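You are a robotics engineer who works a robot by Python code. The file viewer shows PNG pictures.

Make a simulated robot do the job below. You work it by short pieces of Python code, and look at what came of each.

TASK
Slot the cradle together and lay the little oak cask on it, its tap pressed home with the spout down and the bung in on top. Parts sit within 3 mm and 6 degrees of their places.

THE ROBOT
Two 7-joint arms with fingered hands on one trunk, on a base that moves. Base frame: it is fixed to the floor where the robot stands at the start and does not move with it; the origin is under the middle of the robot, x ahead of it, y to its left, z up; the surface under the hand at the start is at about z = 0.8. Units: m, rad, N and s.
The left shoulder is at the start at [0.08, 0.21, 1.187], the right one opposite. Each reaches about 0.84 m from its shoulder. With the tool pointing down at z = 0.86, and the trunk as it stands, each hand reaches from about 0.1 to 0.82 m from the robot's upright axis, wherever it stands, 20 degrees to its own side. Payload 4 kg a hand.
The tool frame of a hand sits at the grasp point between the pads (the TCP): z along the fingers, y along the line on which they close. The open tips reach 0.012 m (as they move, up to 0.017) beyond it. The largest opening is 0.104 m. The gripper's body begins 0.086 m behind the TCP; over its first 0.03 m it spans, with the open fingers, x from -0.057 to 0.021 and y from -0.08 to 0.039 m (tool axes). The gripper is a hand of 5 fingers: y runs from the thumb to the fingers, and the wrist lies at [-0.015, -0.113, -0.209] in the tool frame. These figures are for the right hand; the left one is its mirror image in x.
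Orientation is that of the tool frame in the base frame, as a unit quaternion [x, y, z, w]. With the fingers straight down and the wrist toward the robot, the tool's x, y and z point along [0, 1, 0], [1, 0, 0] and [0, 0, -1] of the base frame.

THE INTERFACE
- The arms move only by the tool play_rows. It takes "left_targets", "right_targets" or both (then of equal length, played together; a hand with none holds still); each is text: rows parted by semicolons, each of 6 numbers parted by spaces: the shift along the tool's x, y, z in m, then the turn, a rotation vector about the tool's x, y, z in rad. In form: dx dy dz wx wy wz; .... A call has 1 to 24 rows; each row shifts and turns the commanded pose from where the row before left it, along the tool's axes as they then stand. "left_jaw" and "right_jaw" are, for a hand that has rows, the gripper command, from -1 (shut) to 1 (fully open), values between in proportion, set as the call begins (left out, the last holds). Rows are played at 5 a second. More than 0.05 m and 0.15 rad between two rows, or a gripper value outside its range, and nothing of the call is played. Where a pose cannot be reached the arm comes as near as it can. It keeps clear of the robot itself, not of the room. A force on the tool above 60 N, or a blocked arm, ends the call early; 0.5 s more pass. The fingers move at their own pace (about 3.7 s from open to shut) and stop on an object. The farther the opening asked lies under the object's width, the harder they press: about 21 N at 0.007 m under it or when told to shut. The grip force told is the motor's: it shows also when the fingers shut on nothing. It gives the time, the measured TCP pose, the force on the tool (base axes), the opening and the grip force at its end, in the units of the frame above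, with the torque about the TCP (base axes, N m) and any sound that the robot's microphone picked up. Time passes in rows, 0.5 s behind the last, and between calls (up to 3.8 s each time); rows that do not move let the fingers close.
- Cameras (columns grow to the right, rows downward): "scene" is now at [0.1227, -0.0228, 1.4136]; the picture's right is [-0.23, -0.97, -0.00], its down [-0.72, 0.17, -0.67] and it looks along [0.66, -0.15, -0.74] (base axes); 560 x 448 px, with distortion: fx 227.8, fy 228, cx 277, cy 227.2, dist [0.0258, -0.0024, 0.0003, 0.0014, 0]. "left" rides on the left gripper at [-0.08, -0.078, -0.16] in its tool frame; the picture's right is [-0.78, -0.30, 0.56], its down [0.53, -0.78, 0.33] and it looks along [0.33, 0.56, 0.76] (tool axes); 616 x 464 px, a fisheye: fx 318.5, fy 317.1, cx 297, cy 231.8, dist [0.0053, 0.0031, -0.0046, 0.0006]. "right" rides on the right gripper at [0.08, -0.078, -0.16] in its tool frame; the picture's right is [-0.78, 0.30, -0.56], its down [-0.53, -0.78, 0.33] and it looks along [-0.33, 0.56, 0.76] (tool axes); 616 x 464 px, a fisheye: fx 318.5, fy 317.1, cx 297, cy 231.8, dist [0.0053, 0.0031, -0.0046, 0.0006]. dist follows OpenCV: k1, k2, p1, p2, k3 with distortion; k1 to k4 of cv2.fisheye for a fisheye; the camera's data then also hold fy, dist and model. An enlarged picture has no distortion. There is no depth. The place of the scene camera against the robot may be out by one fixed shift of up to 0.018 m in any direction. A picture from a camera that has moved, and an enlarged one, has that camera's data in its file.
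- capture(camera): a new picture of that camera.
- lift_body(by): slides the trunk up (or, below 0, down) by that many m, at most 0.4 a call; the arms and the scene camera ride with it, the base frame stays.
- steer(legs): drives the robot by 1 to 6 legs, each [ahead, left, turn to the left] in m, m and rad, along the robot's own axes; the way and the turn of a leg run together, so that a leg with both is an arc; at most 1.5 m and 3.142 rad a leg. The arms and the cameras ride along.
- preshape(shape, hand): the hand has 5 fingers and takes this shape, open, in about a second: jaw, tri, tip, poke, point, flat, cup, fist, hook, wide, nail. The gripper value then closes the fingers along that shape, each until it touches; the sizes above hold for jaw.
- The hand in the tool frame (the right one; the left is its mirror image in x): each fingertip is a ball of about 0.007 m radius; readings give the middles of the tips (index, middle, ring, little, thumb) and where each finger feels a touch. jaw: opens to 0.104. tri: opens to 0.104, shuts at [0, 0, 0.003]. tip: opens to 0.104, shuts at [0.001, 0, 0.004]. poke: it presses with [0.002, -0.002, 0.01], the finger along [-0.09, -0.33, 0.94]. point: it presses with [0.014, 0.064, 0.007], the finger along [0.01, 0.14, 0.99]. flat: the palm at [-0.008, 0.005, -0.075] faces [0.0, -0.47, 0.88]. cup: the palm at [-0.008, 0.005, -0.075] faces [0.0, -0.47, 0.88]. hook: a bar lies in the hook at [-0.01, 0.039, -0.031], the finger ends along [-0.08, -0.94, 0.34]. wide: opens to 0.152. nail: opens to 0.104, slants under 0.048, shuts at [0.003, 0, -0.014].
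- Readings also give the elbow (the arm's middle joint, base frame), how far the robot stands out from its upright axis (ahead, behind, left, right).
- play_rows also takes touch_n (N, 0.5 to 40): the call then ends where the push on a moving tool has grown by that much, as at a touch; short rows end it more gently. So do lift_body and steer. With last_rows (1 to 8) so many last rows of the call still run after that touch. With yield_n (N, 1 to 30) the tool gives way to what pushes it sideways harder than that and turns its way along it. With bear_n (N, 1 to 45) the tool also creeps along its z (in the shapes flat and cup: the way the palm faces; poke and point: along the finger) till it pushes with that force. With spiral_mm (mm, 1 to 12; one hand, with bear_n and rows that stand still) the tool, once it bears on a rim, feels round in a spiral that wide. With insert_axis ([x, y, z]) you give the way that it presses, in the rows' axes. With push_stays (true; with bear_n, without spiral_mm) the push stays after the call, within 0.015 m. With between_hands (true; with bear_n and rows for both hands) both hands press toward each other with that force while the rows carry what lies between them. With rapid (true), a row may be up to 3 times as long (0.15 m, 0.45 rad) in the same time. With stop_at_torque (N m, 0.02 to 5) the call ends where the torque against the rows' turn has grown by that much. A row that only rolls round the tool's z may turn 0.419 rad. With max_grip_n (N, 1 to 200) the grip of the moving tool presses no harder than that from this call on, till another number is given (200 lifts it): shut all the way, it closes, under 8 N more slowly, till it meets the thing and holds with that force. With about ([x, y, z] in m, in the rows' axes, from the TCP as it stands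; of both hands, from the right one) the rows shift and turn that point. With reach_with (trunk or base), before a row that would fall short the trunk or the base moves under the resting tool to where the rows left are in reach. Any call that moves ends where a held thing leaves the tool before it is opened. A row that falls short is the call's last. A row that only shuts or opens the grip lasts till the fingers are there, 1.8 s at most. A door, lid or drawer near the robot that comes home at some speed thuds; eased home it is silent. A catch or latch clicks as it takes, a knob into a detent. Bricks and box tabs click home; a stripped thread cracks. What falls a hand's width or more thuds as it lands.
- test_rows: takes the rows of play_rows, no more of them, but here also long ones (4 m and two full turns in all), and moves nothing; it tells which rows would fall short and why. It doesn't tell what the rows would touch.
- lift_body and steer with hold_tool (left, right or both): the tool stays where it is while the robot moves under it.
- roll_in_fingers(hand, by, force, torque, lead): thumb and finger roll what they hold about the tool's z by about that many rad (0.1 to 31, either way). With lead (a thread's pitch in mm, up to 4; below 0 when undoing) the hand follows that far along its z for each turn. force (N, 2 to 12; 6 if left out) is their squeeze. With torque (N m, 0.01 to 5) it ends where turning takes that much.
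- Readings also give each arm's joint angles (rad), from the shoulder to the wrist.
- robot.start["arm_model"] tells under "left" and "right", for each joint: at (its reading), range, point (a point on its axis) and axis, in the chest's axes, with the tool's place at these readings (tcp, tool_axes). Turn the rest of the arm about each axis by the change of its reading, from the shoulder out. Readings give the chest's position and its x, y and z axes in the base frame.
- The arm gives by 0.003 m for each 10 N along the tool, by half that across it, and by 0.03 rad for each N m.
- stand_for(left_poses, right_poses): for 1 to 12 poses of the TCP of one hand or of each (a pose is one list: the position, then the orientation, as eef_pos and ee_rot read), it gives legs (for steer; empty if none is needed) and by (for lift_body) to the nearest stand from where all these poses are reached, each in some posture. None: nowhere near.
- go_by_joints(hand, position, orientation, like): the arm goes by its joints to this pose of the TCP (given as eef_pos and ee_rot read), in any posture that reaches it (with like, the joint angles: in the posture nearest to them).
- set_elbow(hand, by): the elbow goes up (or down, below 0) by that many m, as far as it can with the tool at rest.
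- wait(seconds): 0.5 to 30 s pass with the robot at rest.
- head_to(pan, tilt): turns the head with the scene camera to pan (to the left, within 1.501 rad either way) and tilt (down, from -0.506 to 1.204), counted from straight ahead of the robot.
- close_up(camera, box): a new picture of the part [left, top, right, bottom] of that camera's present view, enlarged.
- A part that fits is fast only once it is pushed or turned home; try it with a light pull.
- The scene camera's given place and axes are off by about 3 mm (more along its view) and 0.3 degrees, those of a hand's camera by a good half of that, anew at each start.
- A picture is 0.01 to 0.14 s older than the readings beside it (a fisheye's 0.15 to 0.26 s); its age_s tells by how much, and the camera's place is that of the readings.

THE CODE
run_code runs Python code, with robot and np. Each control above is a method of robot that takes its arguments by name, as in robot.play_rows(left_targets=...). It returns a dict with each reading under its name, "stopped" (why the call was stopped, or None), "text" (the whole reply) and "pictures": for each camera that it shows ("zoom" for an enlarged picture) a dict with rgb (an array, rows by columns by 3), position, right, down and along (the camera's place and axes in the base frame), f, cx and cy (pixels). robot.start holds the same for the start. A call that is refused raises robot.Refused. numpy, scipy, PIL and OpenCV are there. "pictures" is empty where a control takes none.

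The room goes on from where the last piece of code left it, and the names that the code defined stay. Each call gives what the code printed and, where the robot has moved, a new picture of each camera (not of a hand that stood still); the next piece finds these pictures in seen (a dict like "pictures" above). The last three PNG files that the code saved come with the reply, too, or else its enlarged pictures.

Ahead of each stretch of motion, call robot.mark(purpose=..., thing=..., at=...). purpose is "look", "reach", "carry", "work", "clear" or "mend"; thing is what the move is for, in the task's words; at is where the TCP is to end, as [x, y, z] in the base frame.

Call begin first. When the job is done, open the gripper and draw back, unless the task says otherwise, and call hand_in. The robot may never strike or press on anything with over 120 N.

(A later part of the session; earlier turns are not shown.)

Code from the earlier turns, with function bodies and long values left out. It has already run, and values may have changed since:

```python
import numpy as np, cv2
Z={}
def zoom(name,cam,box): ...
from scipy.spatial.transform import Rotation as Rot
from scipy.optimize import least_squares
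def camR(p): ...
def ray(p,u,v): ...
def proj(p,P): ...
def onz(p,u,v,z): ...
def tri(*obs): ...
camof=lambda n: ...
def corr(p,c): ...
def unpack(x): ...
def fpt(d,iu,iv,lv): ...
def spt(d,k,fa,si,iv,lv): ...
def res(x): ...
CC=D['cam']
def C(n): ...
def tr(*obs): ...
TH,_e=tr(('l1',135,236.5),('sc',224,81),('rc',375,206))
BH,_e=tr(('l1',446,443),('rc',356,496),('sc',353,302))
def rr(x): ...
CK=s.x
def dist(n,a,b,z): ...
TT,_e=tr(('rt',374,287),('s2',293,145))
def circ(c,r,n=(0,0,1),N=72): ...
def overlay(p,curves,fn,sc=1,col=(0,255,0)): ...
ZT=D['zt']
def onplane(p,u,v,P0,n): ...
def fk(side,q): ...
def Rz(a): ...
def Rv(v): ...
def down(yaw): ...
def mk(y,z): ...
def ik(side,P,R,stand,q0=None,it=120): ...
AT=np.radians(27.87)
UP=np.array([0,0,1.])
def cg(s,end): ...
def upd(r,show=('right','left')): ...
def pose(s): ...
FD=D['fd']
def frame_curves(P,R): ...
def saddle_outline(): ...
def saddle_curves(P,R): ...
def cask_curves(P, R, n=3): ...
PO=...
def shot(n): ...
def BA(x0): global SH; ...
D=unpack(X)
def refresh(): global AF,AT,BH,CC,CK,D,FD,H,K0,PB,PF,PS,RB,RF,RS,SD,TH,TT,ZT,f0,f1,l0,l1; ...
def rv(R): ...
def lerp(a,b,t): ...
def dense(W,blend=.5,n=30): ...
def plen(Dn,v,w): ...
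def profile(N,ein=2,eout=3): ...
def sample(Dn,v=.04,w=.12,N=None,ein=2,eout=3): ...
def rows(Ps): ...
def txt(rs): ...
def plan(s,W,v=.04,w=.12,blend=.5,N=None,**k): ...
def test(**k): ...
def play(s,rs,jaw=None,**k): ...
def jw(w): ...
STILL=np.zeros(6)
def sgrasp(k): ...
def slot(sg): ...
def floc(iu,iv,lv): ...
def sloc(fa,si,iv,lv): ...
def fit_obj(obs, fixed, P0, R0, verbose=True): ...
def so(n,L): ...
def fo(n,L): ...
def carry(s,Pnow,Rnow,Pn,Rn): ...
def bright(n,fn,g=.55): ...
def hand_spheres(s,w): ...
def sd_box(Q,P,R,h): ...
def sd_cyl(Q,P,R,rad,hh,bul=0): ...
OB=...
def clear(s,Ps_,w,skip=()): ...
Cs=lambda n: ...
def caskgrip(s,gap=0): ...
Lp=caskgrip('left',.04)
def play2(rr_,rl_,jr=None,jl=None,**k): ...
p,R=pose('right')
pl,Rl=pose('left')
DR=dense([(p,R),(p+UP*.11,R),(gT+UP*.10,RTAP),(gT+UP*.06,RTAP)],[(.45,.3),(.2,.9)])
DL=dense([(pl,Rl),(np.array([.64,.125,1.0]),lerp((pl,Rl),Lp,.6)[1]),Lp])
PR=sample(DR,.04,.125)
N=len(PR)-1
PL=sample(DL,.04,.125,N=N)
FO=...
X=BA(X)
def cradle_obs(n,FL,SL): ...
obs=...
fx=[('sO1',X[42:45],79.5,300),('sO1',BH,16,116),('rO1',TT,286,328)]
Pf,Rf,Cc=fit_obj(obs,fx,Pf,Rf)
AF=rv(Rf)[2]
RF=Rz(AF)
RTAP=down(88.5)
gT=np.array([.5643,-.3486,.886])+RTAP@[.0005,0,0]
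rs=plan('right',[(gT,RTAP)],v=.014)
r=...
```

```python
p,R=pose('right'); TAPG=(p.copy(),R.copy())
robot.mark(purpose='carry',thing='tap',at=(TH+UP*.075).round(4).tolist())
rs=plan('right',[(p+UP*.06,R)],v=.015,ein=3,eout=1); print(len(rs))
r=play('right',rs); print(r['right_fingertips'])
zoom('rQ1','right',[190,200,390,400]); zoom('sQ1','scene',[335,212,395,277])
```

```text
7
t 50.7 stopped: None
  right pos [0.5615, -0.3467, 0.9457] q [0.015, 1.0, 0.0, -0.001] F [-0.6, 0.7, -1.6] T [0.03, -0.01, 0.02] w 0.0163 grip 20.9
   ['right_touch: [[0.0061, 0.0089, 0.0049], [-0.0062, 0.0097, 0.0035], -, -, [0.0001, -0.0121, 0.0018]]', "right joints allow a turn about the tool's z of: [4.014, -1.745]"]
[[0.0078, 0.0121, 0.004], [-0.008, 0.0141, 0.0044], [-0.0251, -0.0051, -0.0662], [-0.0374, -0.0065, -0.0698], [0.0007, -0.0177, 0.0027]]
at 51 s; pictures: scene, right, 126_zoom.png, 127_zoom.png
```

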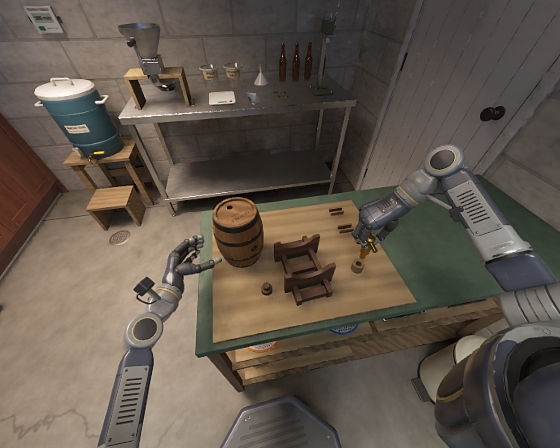

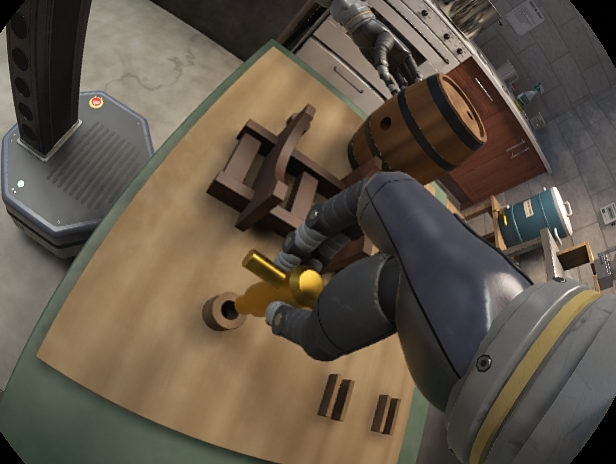

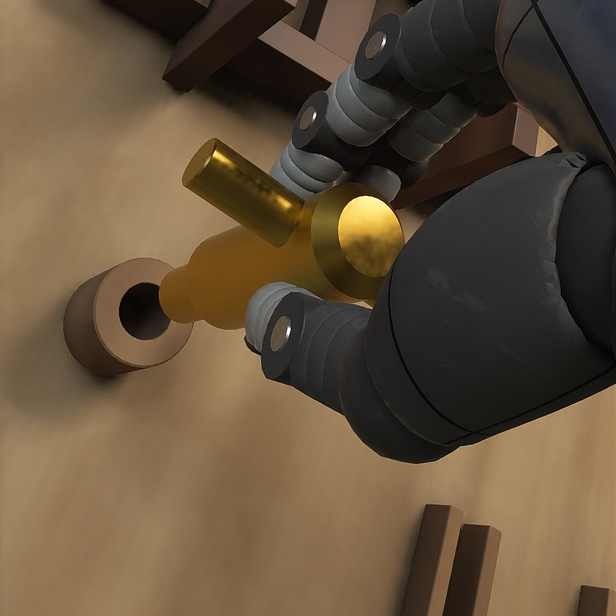

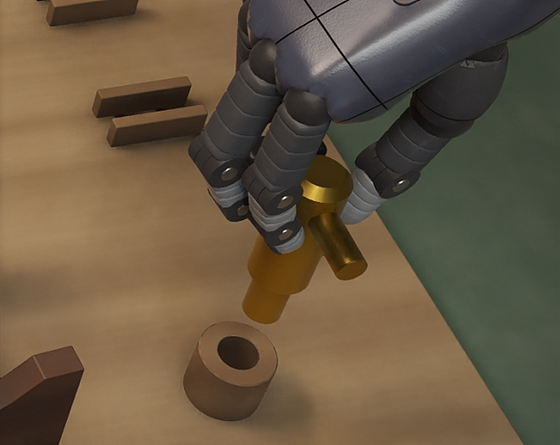

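```python
def cdist(p,Cv,u,v):
    uv=proj(p,Cv); a=uv[:-1]; d=uv[1:]-a; q=np.array([u,v],float); t=np.clip(((q-a)*d).sum(1)/((d*d).sum(1)+1e-12),0,1); e=q-a-d*t[:,None]; n=np.linalg.norm(e,axis=1); i=n.argmin()
    return n[i]*np.sign(d[i,0]*e[i,1]-d[i,1]*e[i,0])
def fit_gen(model,d0,dsd,pts,cir,sil,fixed,P0,R0,camsd=(.001,.002),prior=None):
    # model(d)-> dict name: point | (center,r,normal) ; sil: (pic, name of circle whose cylinder is meant, u, v)
    names=sorted(set(o[0] for o in pts+cir+sil+fixed)); sh=sorted(set(shot(n) for n in names)); nd=len(d0)
    def cams(x):
        d=dict(zip(sh,x[6+nd:].reshape(-1,6))); return {n:corr(Z[n],CC[camof(n)]+d[shot(n)]) for n in names}
    def res(x):
        Cc=cams(x); P=P0+x[:3]; R=Rv(x[3:6])@R0; M=model(np.array(d0)+x[6:6+nd]); r=[]
        for n,k,u,v in pts: r+=list(proj(Cc[n],P+R@np.array(M[k][0] if isinstance(M[k],tuple) else M[k]))[0]-[u,v])
        for n,k,u,v in cir: r.append(cdist(Cc[n],circ(*M[k])@R.T+P,u,v))
        for n,k,u,v in sil:
            o,d=ray(Cc[n],u,v); c=P+R@np.array(M[k][0]); a=R@np.array(M[k][2],float); m=np.cross(d,a); m/=np.linalg.norm(m)
            r.append((abs((c-o)@m)-M[k][1])*Cc[n]['f']/np.linalg.norm(c-o))
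        for n,w,u,v in fixed: r+=list(proj(Cc[n],w)[0]-[u,v])
        r+=list(x[6:6+nd]/dsd)
        for d in x[6+nd:].reshape(-1,6): r+=list(d[:3]/camsd[0])+list(d[3:]/camsd[1])
        r+=list(x[3:6]/1.)
        if prior: r+=list(prior(P,R))
        return np.array(r)
    s=least_squares(res,np.zeros(6+nd+6*len(sh)),x_scale=.001,loss='soft_l1',f_scale=2); r=res(s.x)
    print('res',r[:2*len(pts+fixed)+len(cir+sil)].round(1),'\nsd',np.sqrt(np.diag(np.linalg.pinv(s.jac.T@s.jac)))[:6+nd]*1000,dict(zip(sh,s.x[6+nd:].reshape(-1,6))))
    return P0+s.x[:3],Rv(s.x[3:6])@R0,np.array(d0)+s.x[6:6+nd],cams(s.x)
ZZ=(0,0,1)
def tapm(d):
    Lb,Ls,rs_,rb,sx,sz=d
    return dict(top=((0,0,Lb),.0086,ZZ),cham=((0,0,Lb-.004),rb,ZZ),sh=((0,0,0),rb,ZZ),end=((0,0,-Ls),rs_,ZZ),sp=((sx,0,Lb-sz),.0057,(1,0,0)),h1=[-.0258,-.016,Lb-.0125],h2=[-.0258,.016,Lb-.0125])
def mcurves(M,P,R): return [(circ(*v) if isinstance(v,tuple) else np.array([v]))@R.T+P for v in M.values()]
HT=tr(('rQ1',145,311),('sQ1',238,353)); print('holder top',HT)
pts=[('rQ1','sp',200,162),('sQ1','sp',351,268),('rQ1','top',367,237)]
cir=[('rQ1','end',159,297),('rQ1','end',167,318),('rQ1','end',165,277),('sQ1','end',262,323),('sQ1','end',243,310),('sQ1','end',277,318),('sQ1','sh',247,270),('sQ1','sh',275,293),('sQ1','sh',301,286),('rQ1','sh',188,285),('rQ1','sh',195,250),('rQ1','sh',215,327),('rQ1','cham',311,240),('rQ1','cham',345,184),('rQ1','cham',360,298),('sQ1','cham',353,185),('sQ1','cham',325,203)]
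sil=[('rQ1','sp',260,168),('rQ1','sp',235,218),('sQ1','sp',353,236),('sQ1','sp',322,250),('sQ1','sh',314,265),('rQ1','sh',230,229)]
Pt,Rt,TD,Cc=fit_gen(tapm,[.06,.024,.008,.0124,.0356,.0155],np.array([.005,.005,.001,.0003,.0005,.001]),pts,cir,sil,[('rQ1',HT[0],145,311),('sQ1',HT[0],238,353)],np.array([.564,-.348,.905]),Rz(np.radians(178.5)))
print(Pt,np.degrees(Rot.from_matrix(Rt).as_euler('ZYX')),TD)
p,R=pose('right'); TIN=(R.T@(Pt-p),R.T@Rt); print(TIN)
overlay(Cc['rQ1'],mcurves(tapm(TD),Pt,Rt),'o1.png'); overlay(Cc['sQ1'],mcurves(tapm(TD),Pt,Rt),'o2.png')
RTH=Rz(AT)
hov=carry('right',Pt,Rt,TH+UP*(TD[1]+.012),RTH); print(hov)
up=(p+UP*.13+[.02,.03,0],lerp((p,R),hov,.15)[1])
PR=sample(dense([(p,R),up,(hov[0]+UP*.03,hov[1]),hov],[(.8,.4),(.15,.9)]),.035,.14); print(len(PR)-1)
t=test(right=rows(PR)[:24])
print([round(float(OB['cask']((a+b@(TIN[0]+TIN[1]@[0,0,-TD[1]]))[None])[0]),3) for a,b in PR])
```

```text
holder top (array([ 0.5641, -0.3481,  0.8445]), [0.5, 0.5])
res [ 0.5 -0.6  0.5  0.2  1.7 -0.9  0.1  1.1 -0.   0.1 -1.2 -0.6  0.4  0.6 -2.4 -1.2  1.2  0.5 -1.5 -0.2 -0.4  1.2  0.4  1.1  0.1  1.2  0.7 -0.8  1.3
 -1.7 -0.2 -0.8 -2.4] 
sd [0.4383 0.3174 0.8275 4.5276 5.8765 8.2419 0.6603 1.0373 0.467  0.136  0.2981 0.4194] {'rQ': array([ 0.0002, -0.    , -0.0002,  0.0001, -0.0003,  0.0003]), 'sQ': array([ 0.0001,  0.0003,  0.    , -0.0003,  0.    ,  0.0003])}
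[ 0.5639 -0.349   0.9039] [175.8092  -0.8786  -0.3416] [0.0614 0.0259 0.0083 0.0122 0.0354 0.0147]
(array([-0.0025, -0.0023,  0.0418]), array([[ 0.999 ,  0.0432, -0.0131],
       [ 0.0431, -0.999 , -0.0066],
       [-0.0133,  0.0061, -0.9999]]))
(array([ 0.7355, -0.0027,  1.0769]), array([[ 0.8638,  0.5036, -0.0146],
       [ 0.5036, -0.8639, -0.0008],
       [-0.0131, -0.0066, -0.9999]]))
22
every row is in reach
right fingertips at the last pose, as now bent (base frame): [[0.747, -0.009, 1.071], [0.734, -0.019, 1.071], [0.711, -0.012, 1.141], [0.7, -0.016, 1.145], [0.726, 0.013, 1.073]]
[0.293, 0.29, 0.283, 0.271, 0.257, 0.242, 0.225, 0.207, 0.187, 0.166, 0.145, 0.124, 0.103, 0.082, 0.062, 0.044, 0.031, 0.03, 0.032, 0.032, 0.027, 0.015, 0.006]
at 51 s; pictures: scene, o1.png, o2.png
```

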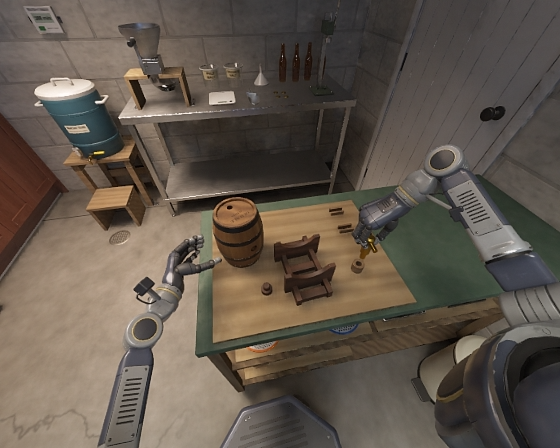

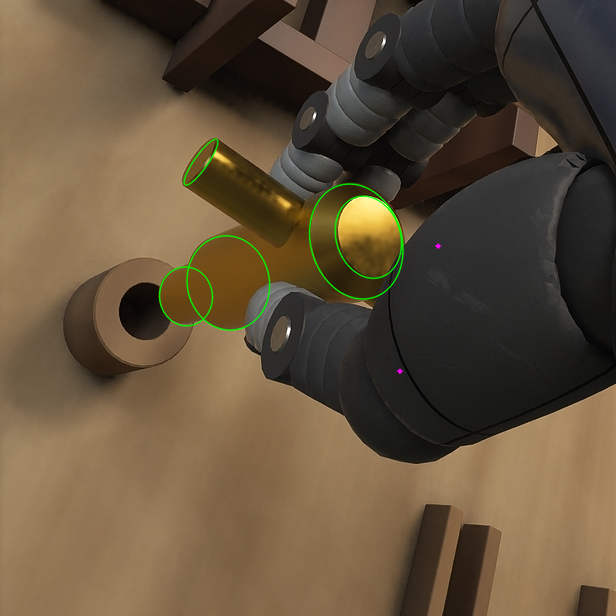

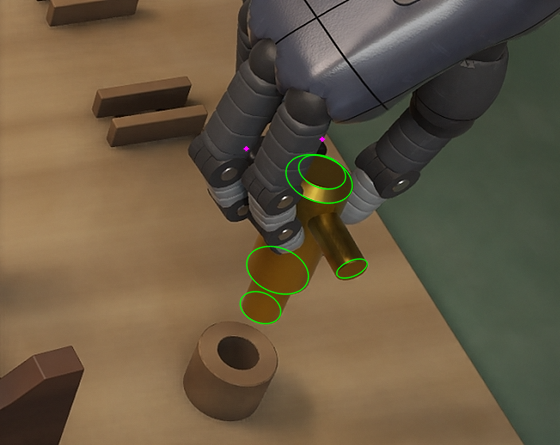

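```python
robot.mark(purpose='carry',thing='tap',at=hov[0].round(4).tolist())
r=play('right',rows(PR)+[STILL]); print(r['right_fingertips'],r['right_joint angles'],r['right_elbow'],r['chest position'])
zoom('rR1','right',[190,215,340,365]); zoom('sR1','scene',[205,165,270,230]); zoom('lR1','left',[400,170,540,310])
```

```text
t 56.2 stopped: None
  right pos [0.7338, -0.0036, 1.0748] q [0.964, 0.266, -0.009, 0.001] F [0.2, 0.2, -1.0] T [-0.03, -0.02, -0.01] w 0.0163 grip 21.1
   ['right_touch: [[0.0053, 0.0096, 0.0048], [-0.0091, 0.0101, 0.0042], -, -, [0.0002, -0.0125, 0.0018]]', "right joints allow a turn about the tool's z of: [0.349, -2.793]"]
[[0.0078, 0.0121, 0.004], [-0.0115, 0.0138, 0.0043], [-0.0251, -0.0051, -0.0662], [-0.0374, -0.0065, -0.0698], [0.0005, -0.0181, 0.0014]] [-0.258, 1.717, -1.445, 0.62, 0.908, -1.943, 1.728] [0.4903, -0.1555, 1.2296] [0.1243, -0.0002, 1.1868]
at 56 s; pictures: scene, right, 132_zoom.png, 133_zoom.png, 134_zoom.png
```

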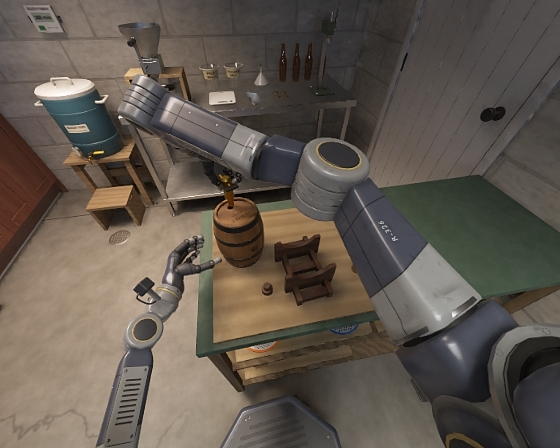

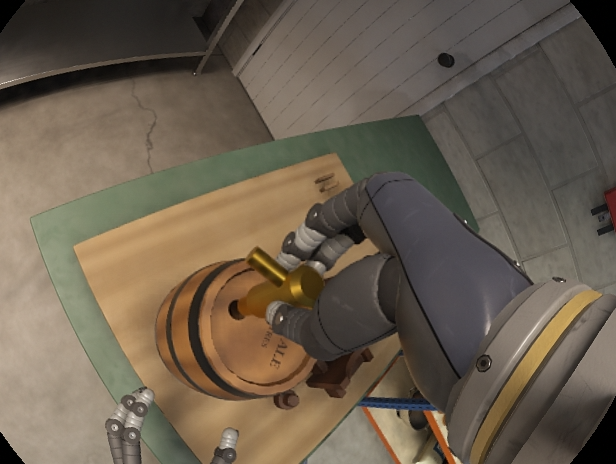

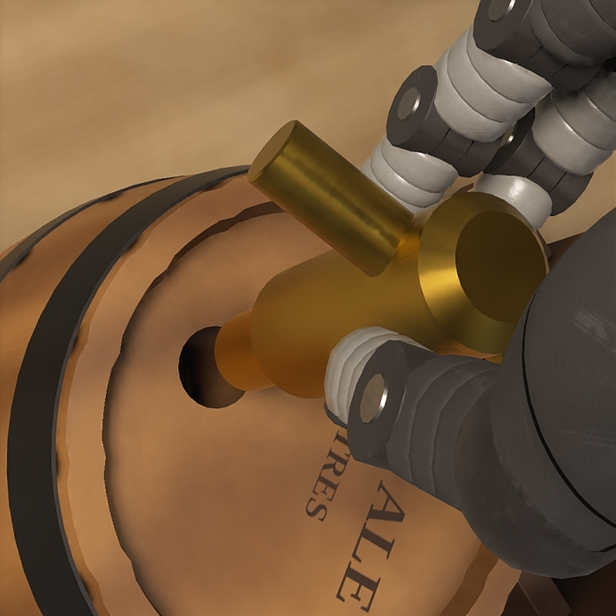

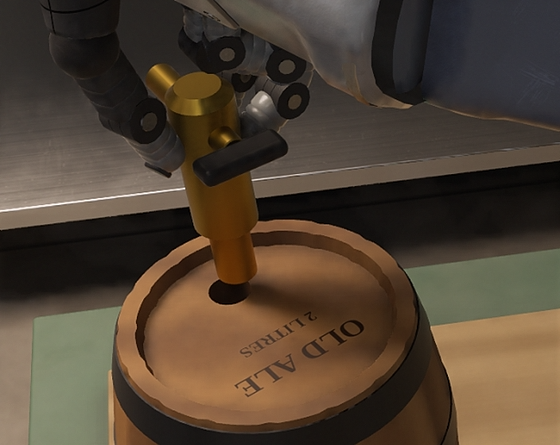

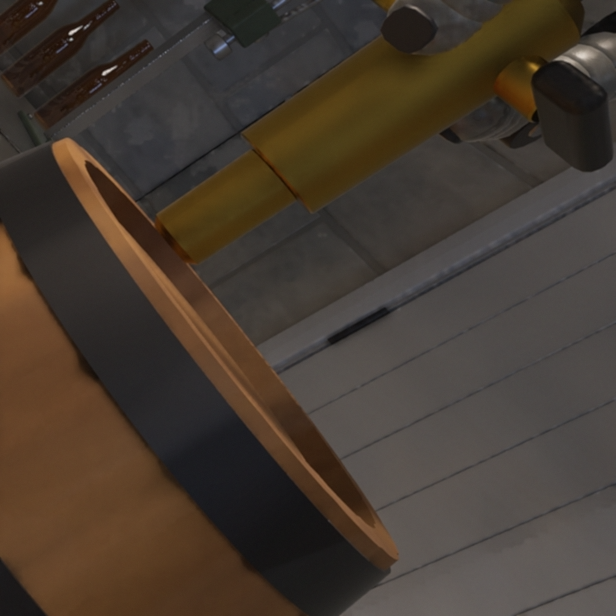

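```python
def holepx(n,pp,c,nrm,rad=None):
    Q=np.array([onplane(C(n),u,v,c,np.array(nrm,float)) for u,v in pp]); nrm=np.array(nrm,float)
    s=least_squares(lambda x:np.r_[np.linalg.norm(Q-x[:3],axis=1)-x[3],(x[:3]-c)@nrm,0 if rad is None else x[3]-rad]*1000,np.r_[c,rad or .009],x_scale=.001)
    print(n,'hole',s.x[:3]-c,s.x[3]); return (n,np.array(c),*proj(C(n),s.x[:3])[0])
fx=[holepx('rR1',[(178,368),(186,341),(210,326),(188,396),(215,408),(238,399)],TH,UP),holepx('sR1',[(208,293),(214,302),(228,305),(243,300),(249,291),(214,284)],TH,UP)]
pts=[('rR1','sp',273,150),('sR1','top',196,86),('sR1','h1',203,172),('sR1','h2',279,143)]
cir=[('rR1','end',215,353),('rR1','end',224,380),('rR1','end',222,325),('rR1','end',245,391),('sR1','end',236,284),('sR1','end',221,281),('sR1','end',254,277),('sR1','sh',200,233),('sR1','sh',225,240),('sR1','sh',252,229),('rR1','sh',250,330),('rR1','sh',262,288),('rR1','sh',272,381),('rR1','sh',305,398),
('rR1','cham',417,260),('rR1','cham',470,191),('rR1','cham',440,328),('rR1','cham',490,354),('rR1','top',455,258),('rR1','top',495,211),('rR1','top',505,323),
('lR1','sh',243,133),('lR1','sh',311,213),('lR1','end',154,217),('lR1','end',193,265)]
sil=[('rR1','sp',350,163),('rR1','sp',310,228),('lR1','sh',310,85),('lR1','sh',380,170),('lR1','end',205,182),('lR1','end',245,232),('sR1','sh',188,195),('sR1','sh',254,195)]
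Pt,Rt,TD2,Cc=fit_gen(tapm,TD,np.array([.0005,.001,.0004,.0002,.0003,.0005]),pts,cir,sil,fx,TH+UP*.038,RTH)
print(TD2); TD=TD2
print('end rel hole',Pt+Rt@[0,0,-TD[1]]-TH,'rot',np.degrees(rv(Rt@RTH.T)))
p,R=pose('right'); TIN=(R.T@(Pt-p),R.T@Rt); print(TIN)
cs=mcurves(tapm(TD),Pt,Rt)+[circ(TH,.0087),circ(CK[:3],CK[3])]
overlay(Cc['rR1'],cs,'o1.png'); overlay(Cc['sR1'],cs,'o2.png'); overlay(Cc['lR1'],cs,'o3.png')
```

```text
rR1 hole [ 0.0004 -0.      0.    ] 0.008438694519872003
sR1 hole [-0.0008  0.0003  0.    ] 0.008089920480836715
res [ -0.1   0.6   0.8   0.1  74.4 -40.3 -80.3  23.2  -1.5   0.7   0.5   0.8  -0.9  -0.    0.1  -1.1   0.3   0.5   0.    0.4  -0.4  -0.    0.    0.7
   1.4  -0.1  -1.   -1.2  -0.6  -1.   -0.5  -0.    0.7   0.1   1.   -0.4  -0.2  -0.5  -1.   -1.6  -0.1  -0.2   0.9   1.7  -1.6] 
sd [0.2398 0.3062 0.5105 3.5009 2.5807 9.7148 0.3215 0.2474 0.1387 0.0823 0.2038 0.4404] {'lR': array([ 0.001 ,  0.0005, -0.0004, -0.0006,  0.0012, -0.0001]), 'rR': array([ 0.0003, -0.    ,  0.    , -0.0007, -0.0004, -0.0004]), 'sR': array([-0.0002,  0.0002, -0.0004,  0.0003, -0.0003, -0.0005])}
[0.0611 0.0271 0.0078 0.0125 0.0356 0.0149]
end rel hole [-0.0001 -0.004   0.009 ] rot [-0.731  0.672 -3.522]
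(array([-0.002 ,  0.0009,  0.0415]), array([[ 0.9933,  0.1152, -0.0011],
       [ 0.1152, -0.9933, -0.0073],
       [-0.002 ,  0.0071, -1.    ]]))
at 56 s; pictures: o1.png, o2.png, o3.png
```

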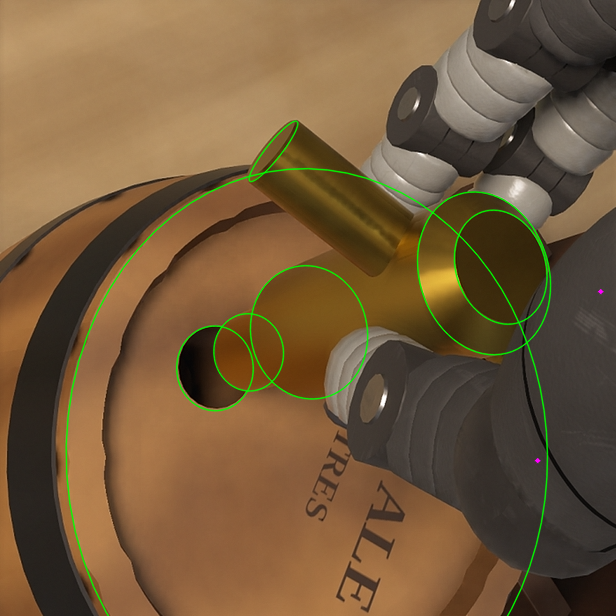

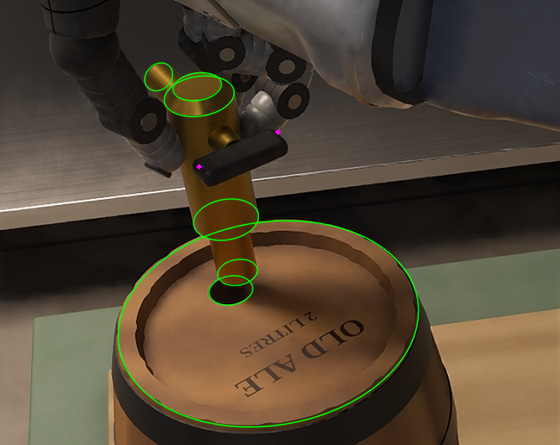

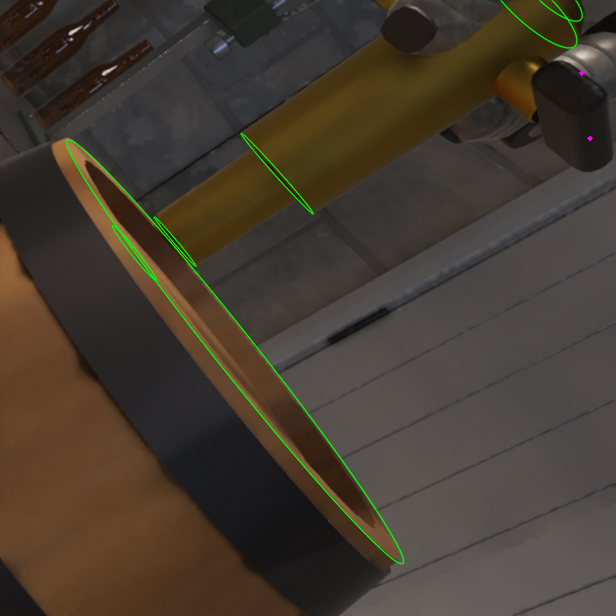

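```python
pts=[('rR1','sp',273,150),('sR1','top',196,86),('sR1','h2',201,171),('sR1','h1',279,140)]
Pt,Rt,TD2,Cc=fit_gen(tapm,TD,np.array([.0005,.001,.0004,.0002,.0003,.0005]),pts[:2],cir,sil,fx,TH+UP*.038,RTH)
print('end rel hole',Pt+Rt@[0,0,-TD[1]]-TH,'rot',np.degrees(rv(Rt@RTH.T)))
a=onz(Cc['sR1'],201,171,Pt[2]+.048); b=onz(Cc['sR1'],279,140,Pt[2]+.048); print('handle dir',np.degrees(np.arctan2(*(b-a)[1::-1]))+90,np.degrees(AT))
W=[carry('right',Pt,Rt,TH+UP*(TD[1]+.003),RTH)]
rs=plan('right',W,v=.003,w=.025,ein=0,eout=1); print(len(rs),W[0][0])
r=play('right',rs+[STILL],touch_n=3); print(r['right_fingertips'],r['right_joint angles'])
zoom('rS1','right',[190,215,340,365]); zoom('sS1','scene',[205,165,270,230]); zoom('lS1','left',[400,170,540,310])
```

```text
res [-0.2  0.4  0.8  0.2 -1.5  0.8  0.6  1.  -0.9 -0.   0.1 -1.2  0.4  0.5  0.1  0.4 -0.3 -0.1 -0.   0.6  1.3 -0.4 -0.9 -1.1 -0.6 -0.8 -0.6 -0.2  0.5
  0.2  1.  -0.4 -0.4 -0.3 -0.9 -1.8 -0.2 -0.3  0.9  1.7 -1.6] 
sd [0.2394 0.3046 0.5076 3.4547 2.5791 9.4908 0.3143 0.2431 0.1359 0.0797 0.1977 0.4318] {'lR': array([ 0.0009,  0.0005, -0.0006, -0.0006,  0.0013, -0.    ]), 'rR': array([ 0.0003,  0.    , -0.0001, -0.0004, -0.0002, -0.0002]), 'sR': array([-0.0002,  0.0001, -0.    ,  0.0001, -0.0004, -0.0002])}
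end rel hole [-0.0001 -0.004   0.0091] rot [-0.7294  0.6333 -3.6779]
handle dir 21.549013277849014 27.76447226737787
4 [ 0.733  -0.0004  1.0688]
t 57.4 stopped: None
  right pos [0.7327, -0.001, 1.0694] q [0.956, 0.293, 0.0, -0.004] F [0.3, 0.5, -0.7] T [0.04, -0.01, 0.0] w 0.0163 grip 20.7
   ['right_touch: [[0.0051, 0.0076, 0.0033], [-0.0092, 0.0092, 0.0048], -, -, [-0.0016, -0.013, 0.0016]]', "right joints allow a turn about the tool's z of: [0.349, -2.793]"]
[[0.0084, 0.0109, 0.0032], [-0.0115, 0.0138, 0.0043], [-0.0251, -0.0051, -0.0662], [-0.0374, -0.0065, -0.0698], [0.0005, -0.0181, 0.0014]] [-0.215, 1.721, -1.47, 0.712, 0.953, -1.913, 1.74]
at 57 s; pictures: scene, right, 137_zoom.png, 138_zoom.png, 139_zoom.png
```

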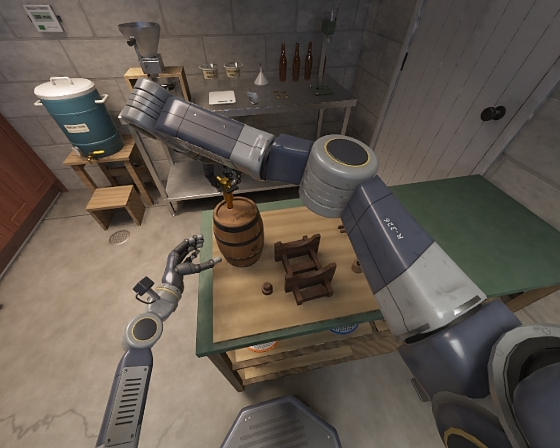

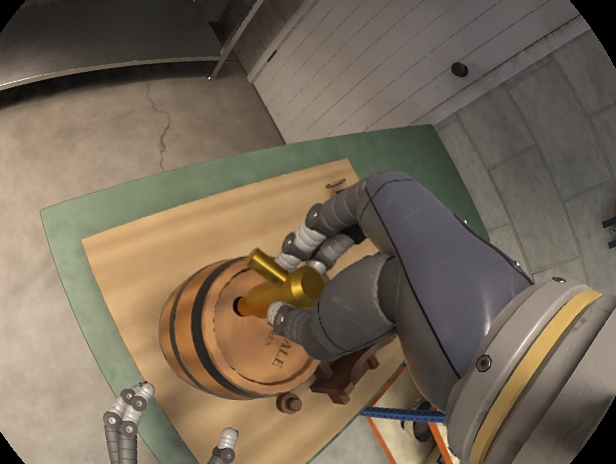

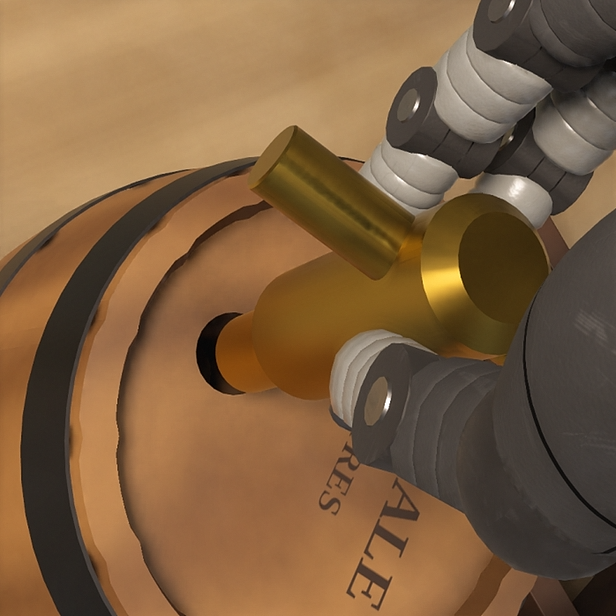

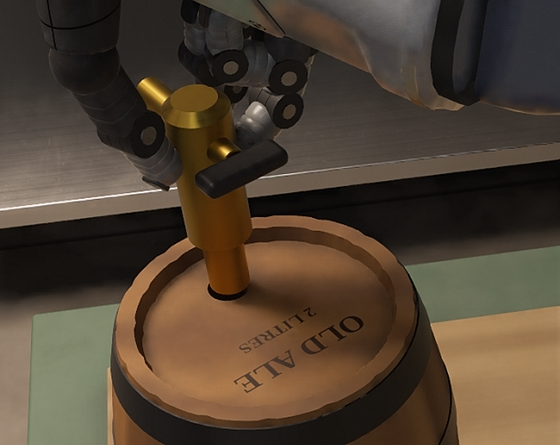

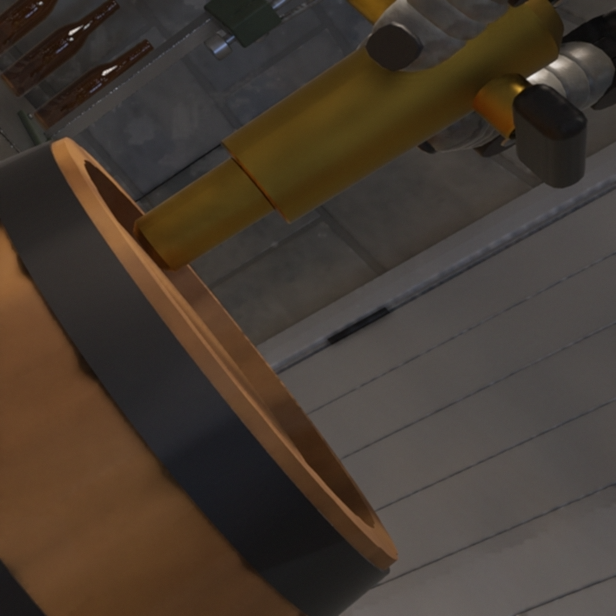

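```python
fx=[holepx('rS1',[(196,355),(203,327),(228,312),(206,383),(232,395)],TH,UP,.0085),holepx('sS1',[(207,290),(213,298),(227,301),(241,296),(247,288)],TH,UP,.0083)]
pts=[('rS1','sp',273,156),('sS1','top',193,98)]
cir=[('rS1','end',215,355),('rS1','end',224,382),('rS1','end',222,328),('rS1','end',247,393),('sS1','end',229,294),('sS1','end',213,290),('sS1','end',247,286),('sS1','sh',193,244),('sS1','sh',220,251),('sS1','sh',246,240),('rS1','sh',252,332),('rS1','sh',263,290),('rS1','sh',274,383),('rS1','sh',308,400),
('rS1','cham',420,262),('rS1','cham',473,192),('rS1','cham',443,329),('rS1','cham',493,355),('rS1','top',458,260),('rS1','top',498,212),('rS1','top',508,323),
('lS1','sh',222,141),('lS1','sh',289,222),('lS1','end',134,226),('lS1','end',170,271)]
sil=[('rS1','sp',350,167),('rS1','sp',310,232),('lS1','sh',290,95),('lS1','sh',360,179),('lS1','end',185,190),('lS1','end',225,240),('sS1','sh',182,205),('sS1','sh',248,205)]
Pt,Rt,TD2,Cc=fit_gen(tapm,TD,np.array([.0002,.0003,.0001,.0001,.0002,.0003]),pts,cir,sil,fx,TH+UP*.03,RTH)
print('end rel hole',Pt+Rt@[0,0,-TD[1]]-TH,'rot',np.degrees(rv(Rt@RTH.T)))
a=onz(Cc['sS1'],213,197,Pt[2]+.045); b=onz(Cc['sS1'],285,164,Pt[2]+.045); print('handle dir',np.degrees(np.arctan2(*(b-a)[1::-1]))+90,np.degrees(AT))
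cs=mcurves(tapm(TD),Pt,Rt)+[circ(TH,.0085),circ(CK[:3],CK[3])]
overlay(Cc['rS1'],cs,'o1.png'); overlay(Cc['sS1'],cs,'o2.png',2)
```

```text
rS1 hole [ 0.0014  0.0028 -0.    ] 0.00853436786799966
sS1 hole [-0.0005  0.0006  0.    ] 0.00813066884266091
res [-0.1  0.6  0.6 -0.3 -1.   1.   0.5  0.6 -1.2 -0.4 -0.5 -0.   0.9  0.7 -0.4  0.6 -0.5  0.  -0.2  0.8  1.4 -0.  -1.1 -1.  -1.2 -0.8  0.4 -0.7 -0.7
  0.2  1.2 -0.4 -1.  -0.9 -0.3 -1.4 -0.3  0.4  0.1  0.6 -0.1] 
sd [0.2179 0.2609 0.4336 3.1791 2.5714 7.3119 0.1802 0.1942 0.0804 0.065  0.157  0.2829] {'lS': array([ 0.0009,  0.0008, -0.0002, -0.0006,  0.001 ,  0.0006]), 'rS': array([ 0.0021,  0.0002,  0.0009,  0.0003,  0.002 , -0.0003]), 'sS': array([ 0.0002, -0.0002, -0.0002,  0.0002,  0.0003,  0.0002])}
end rel hole [-0.0014 -0.0011  0.004 ] rot [0.4328 0.1997 1.2575]
handle dir 25.247918547234278 27.76447226737787
at 57 s; pictures: o1.png, o2.png
```

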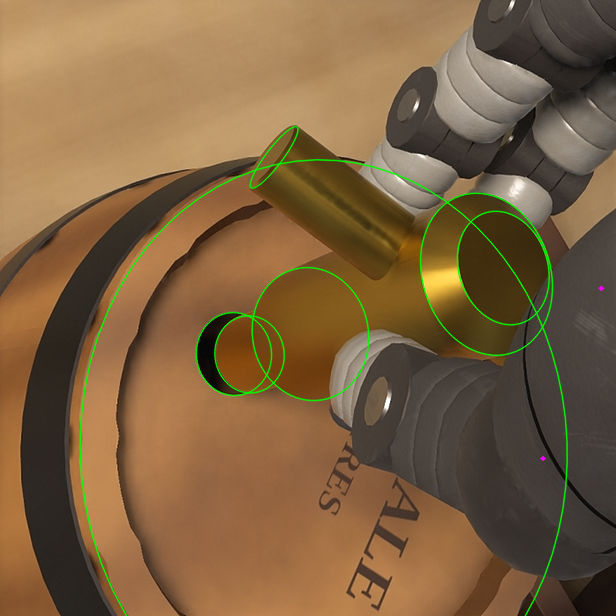

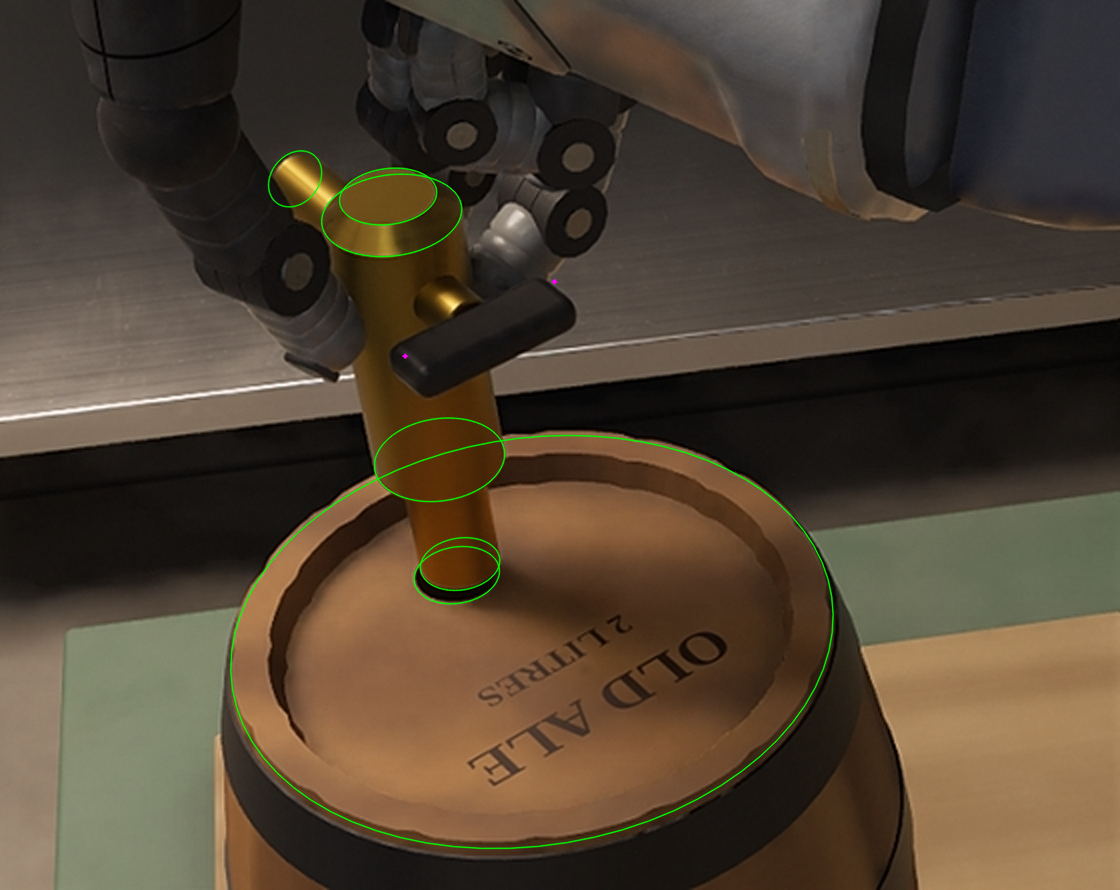

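```python
p,R=pose('right'); d=np.array([.0014,.0012,0])
robot.mark(purpose='work',thing='tap into the cask head',at=(p+d-UP*.031).round(4).tolist())
rs=rows([(p,R),(p+d-UP*.001,R)]+[(p+d-UP*(.001+.0016*k),R) for k in range(1,8)])
r=play('right',rs,touch_n=3); print(r['right_fingertips'],r['right_joint angles'])
zoom('rT1','right',[190,215,340,365]); zoom('sT1','scene',[205,165,270,230]); zoom('lT1','left',[400,170,540,310])
```

```text
t 59.5 stopped: None
  right pos [0.7327, 0.0016, 1.057] q [0.956, 0.293, 0.0, -0.004] F [0.5, -0.6, -0.8] T [-0.01, 0.0, -0.02] w 0.0163 grip 21.1
   ['right_touch: [[0.0059, 0.0077, 0.0037], [-0.0092, 0.0096, 0.0043], -, -, [-0.002, -0.0141, 0.0015]]', "right joints allow a turn about the tool's z of: [0.349, -2.793]"]
[[0.0084, 0.0109, 0.0032], [-0.0109, 0.0135, 0.0043], [-0.0251, -0.0051, -0.0662], [-0.0374, -0.0065, -0.0698], [-0.001, -0.0178, 0.0025]] [-0.218, 1.696, -1.471, 0.712, 0.942, -1.899, 1.752]
at 60 s; pictures: scene, right, 142_zoom.png, 143_zoom.png, 144_zoom.png
```

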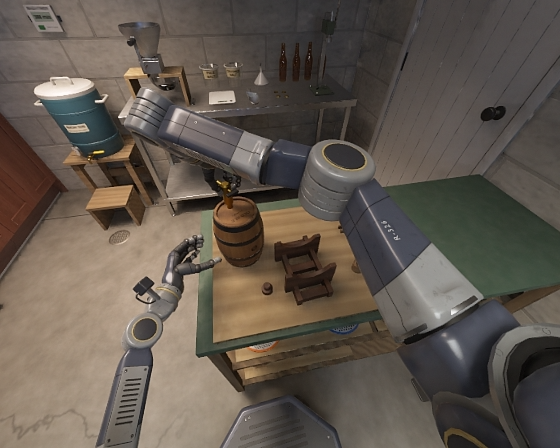

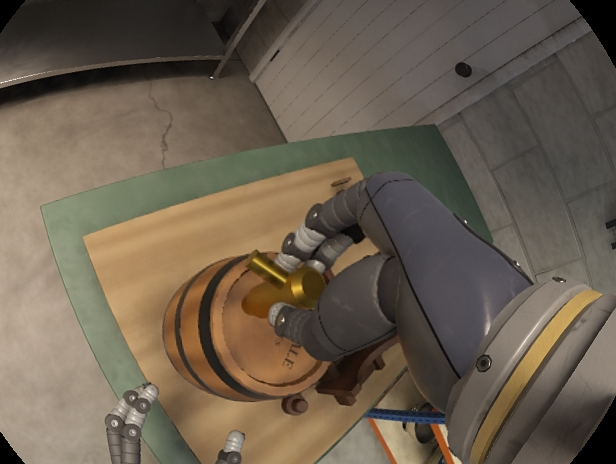

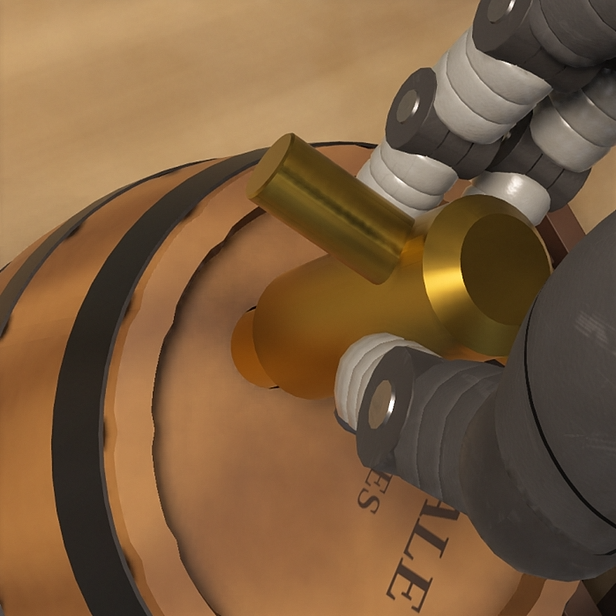

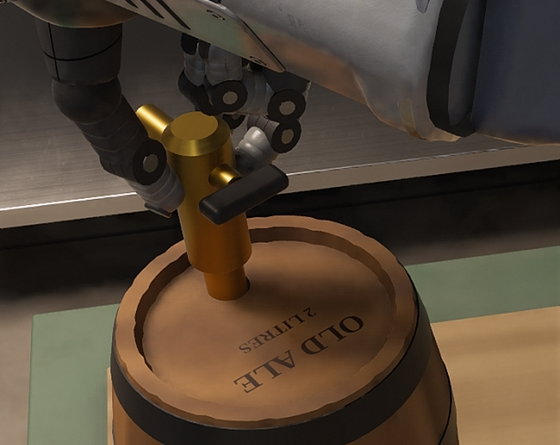

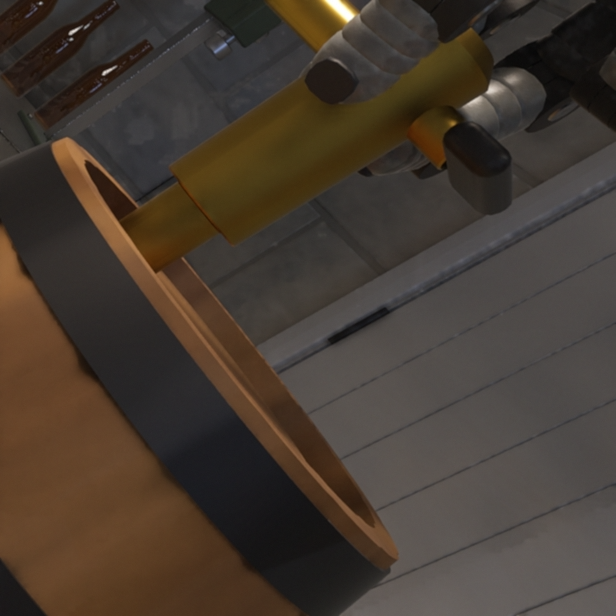

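```python
zoom('sT2','scene',[210,170,245,200]); zoom('lT2','left',[430,130,540,240])
fx=[holepx('rT1',[(231,348),(238,320),(255,306),(242,375),(272,389)],TH,UP,.0085),holepx('sT1',[(207,290),(213,298),(227,301),(241,296),(248,288)],TH,UP,.0083)]
pts=[('rT1','sp',270.5,166),('sT1','top',193,125.5)]
cir=[('sT1','sh',196,267),('sT1','sh',222,273),('sT1','sh',247,262),('rT1','sh',253,332),('rT1','sh',265,288),('rT1','sh',276,383),('rT1','sh',310,399),
('rT1','cham',422,264),('rT1','cham',476,195),('rT1','cham',446,331),('rT1','cham',496,357),('rT1','top',461,262),('rT1','top',501,214),('rT1','top',511,325),
('lT1','sh',170,167),('lT1','sh',235,245),('lT1','cham',472,29)]
sil=[('rT1','sp',350,173),('rT1','sp',310,241),('lT1','sh',240,120),('lT1','sh',300,207),('lT1','end',150,201),('lT1','end',190,251),('sT1','sh',185,235),('sT1','sh',250,235)]
Pt,Rt,TD2,Cc=fit_gen(tapm,TD,np.array([.0002,.0003,.0001,.0001,.0002,.0003]),pts,cir,sil,fx,TH+UP*.02,RTH)
print('shoulder rel hole',Pt-TH,'rot',np.degrees(rv(Rt@RTH.T)))
cs=mcurves(tapm(TD),Pt,Rt)+[circ(TH,.0085),circ(CK[:3],CK[3])]
overlay(Cc['rT1'],cs,'o1.png'); bright('sT2','o2.png',.7); bright('lT2','o3.png',.7)
```

```text
rT1 hole [0.0009 0.0009 0.    ] 0.008480374444916899
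sT1 hole [-0.0005  0.0003  0.    ] 0.008264520309809138
res [-0.   0.4  0.6 -1.1 -0.8 -0.3  0.  -0.5  0.3 -0.4  0.6  0.8 -0.3  0.8 -0.4 -1.4 -1.  -2.3  1.8  1.4 -7.6  1.1  2.2 -2.3 -0.3  0.3 -1.4 -1.1 -0.2
  0.2 -0.2  0.6 -0.1] 
sd [0.2351 0.2847 0.471  4.421  3.3681 6.9832 0.3861 0.3    0.0942 0.0682 0.1576 0.2804] {'lT': array([ 0.0027,  0.001 ,  0.0043, -0.0013,  0.0005,  0.0002]), 'rT': array([ 0.001 ,  0.0004, -0.0001,  0.0002,  0.0007,  0.0002]), 'sT': array([ 0.0001, -0.0002, -0.0003,  0.0002, -0.    ,  0.0002])}
shoulder rel hole [0.0001 0.0001 0.0182] rot [-0.2145 -0.3504  4.0929]
at 60 s; pictures: o1.png, o2.png, o3.png
```

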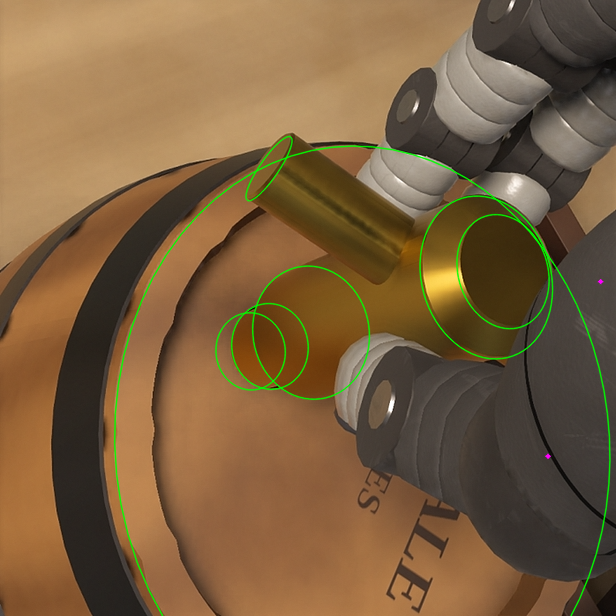

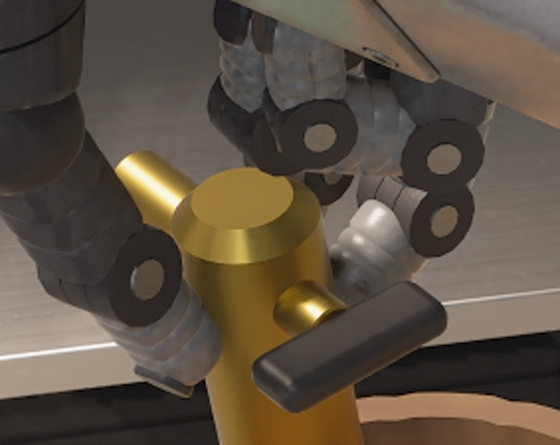

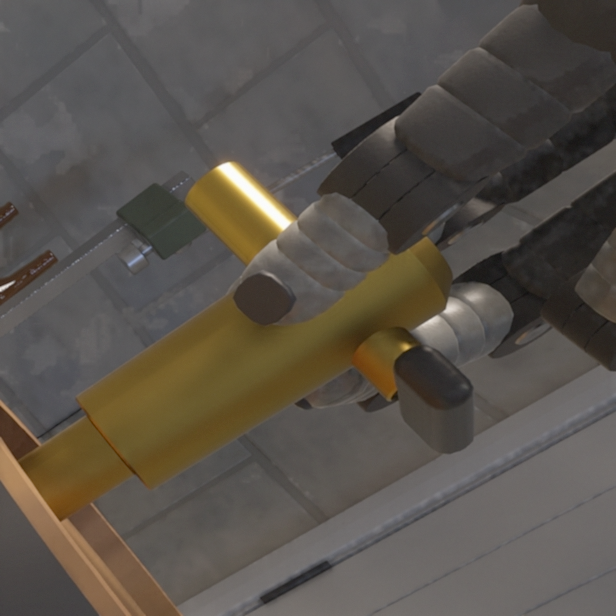

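```python
Pt,Rt,TD2,Cc=fit_gen(tapm,TD,np.array([.0002,.0003,.0001,.0001,.0002,.0003]),pts+[('sT2','top',242,198)],cir[:-1],sil+[('sT2','sp',170,165),('sT2','sp',140,207)],fx,TH+UP*.02,RTH)
print('shoulder rel hole',Pt-TH,'rot',np.degrees(rv(Rt@RTH.T)))
for (a,b,z) in [((262,355),(400,282),.052),((298,411),(443,333),.045)]:
    A=onz(Cc['sT2'],*a,Pt[2]+z); B=onz(Cc['sT2'],*b,Pt[2]+z); print(np.degrees(np.arctan2(*(B-A)[1::-1]))+90-np.degrees(AT))
for (a,b) in [((297,136),(412,216)),((257,207),(372,281))]:
    A=onz(Cc['rT1'],*a,Pt[2]+.046); B=onz(Cc['rT1'],*b,Pt[2]+.046); print(np.degrees(np.arctan2(*(A-B)[1::-1]))-np.degrees(AT))
```

```text
res [  0.2  -0.    1.4  -0.1   0.6  -0.6  -0.5   0.3   0.6  -0.2   0.2  -0.1   0.6   0.4  -0.2   0.5  -0.4  -1.6  -0.8  -2.3   0.1   0.1   1.    2.4
  -1.1   0.2   0.7  -0.9  -1.2  -0.   -1.3 -11.4   0.3   0.2   0.4  -0.1] 
sd [0.2335 0.2721 0.4123 3.3539 3.2794 6.7726 0.1766 0.3    0.0915 0.0658 0.156  0.2768] {'lT': array([ 0.0006,  0.0009, -0.0004, -0.001 ,  0.0008,  0.0001]), 'rT': array([ 0.0008,  0.0004,  0.0002, -0.    ,  0.0012,  0.0005]), 'sT': array([ 0.0003, -0.0002, -0.0001,  0.0001, -0.0002,  0.0002])}
shoulder rel hole [0.0002 0.0001 0.0185] rot [ 0.0641 -0.4188  3.9365]
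2.1510627743764275
1.946807238370873
3.4707679060610452
4.343585503007205
at 60 s; pictures: none, as the robot has not moved
```

```python
Rn=Rz(np.radians(-3.2))@Rt
W=[carry('right',Pt,Rt,Pt-UP*.003,Rn),carry('right',Pt,Rt,Pt-UP*.021,Rn)]
rs=plan('right',W,v=.0025,w=.02,blend=.2,ein=0,eout=0); print(len(rs),W[1][0])
r=play('right',rs,touch_n=5); print(r['right_fingertips'],r['right_joint angles'])
zoom('rU1','right',[190,215,340,365]); zoom('sU1','scene',[205,170,260,220]); zoom('lU1','left',[410,140,530,260])
```

```text
10 [0.7329 0.0015 1.036 ]
t 62.3 stopped: stopped in row 10 (right hand): the force on the tool changed by as much as was asked; the commanded pose now lies on the row's line, as far along as the tool got
  right pos [0.7348, 0.0013, 1.0396] q [0.964, 0.267, -0.003, -0.004] F [-0.2, -0.1, 0.0] T [0.0, -0.01, 0.0] w 0.0163 grip 20.9
   ['right_touch: [[0.0045, 0.0083, 0.0038], [-0.0093, 0.0097, 0.0029], -, -, [-0.0012, -0.0124, 0.0019]]', "right joints allow a turn about the tool's z of: [0.349, -2.793]", "stopped in row 10 (right hand): the force on the tool changed by as much as was asked; the commanded pose now lies on the row's line, as far along as the tool got"]
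[[0.0084, 0.0109, 0.0032], [-0.0099, 0.015, 0.0026], [-0.0251, -0.0051, -0.0662], [-0.0374, -0.0065, -0.0698], [-0.001, -0.0178, 0.0025]] [-0.241, 1.663, -1.47, 0.665, 0.923, -1.897, 1.791]
at 62 s; pictures: scene, right, 149_zoom.png, 150_zoom.png, 151_zoom.png
```

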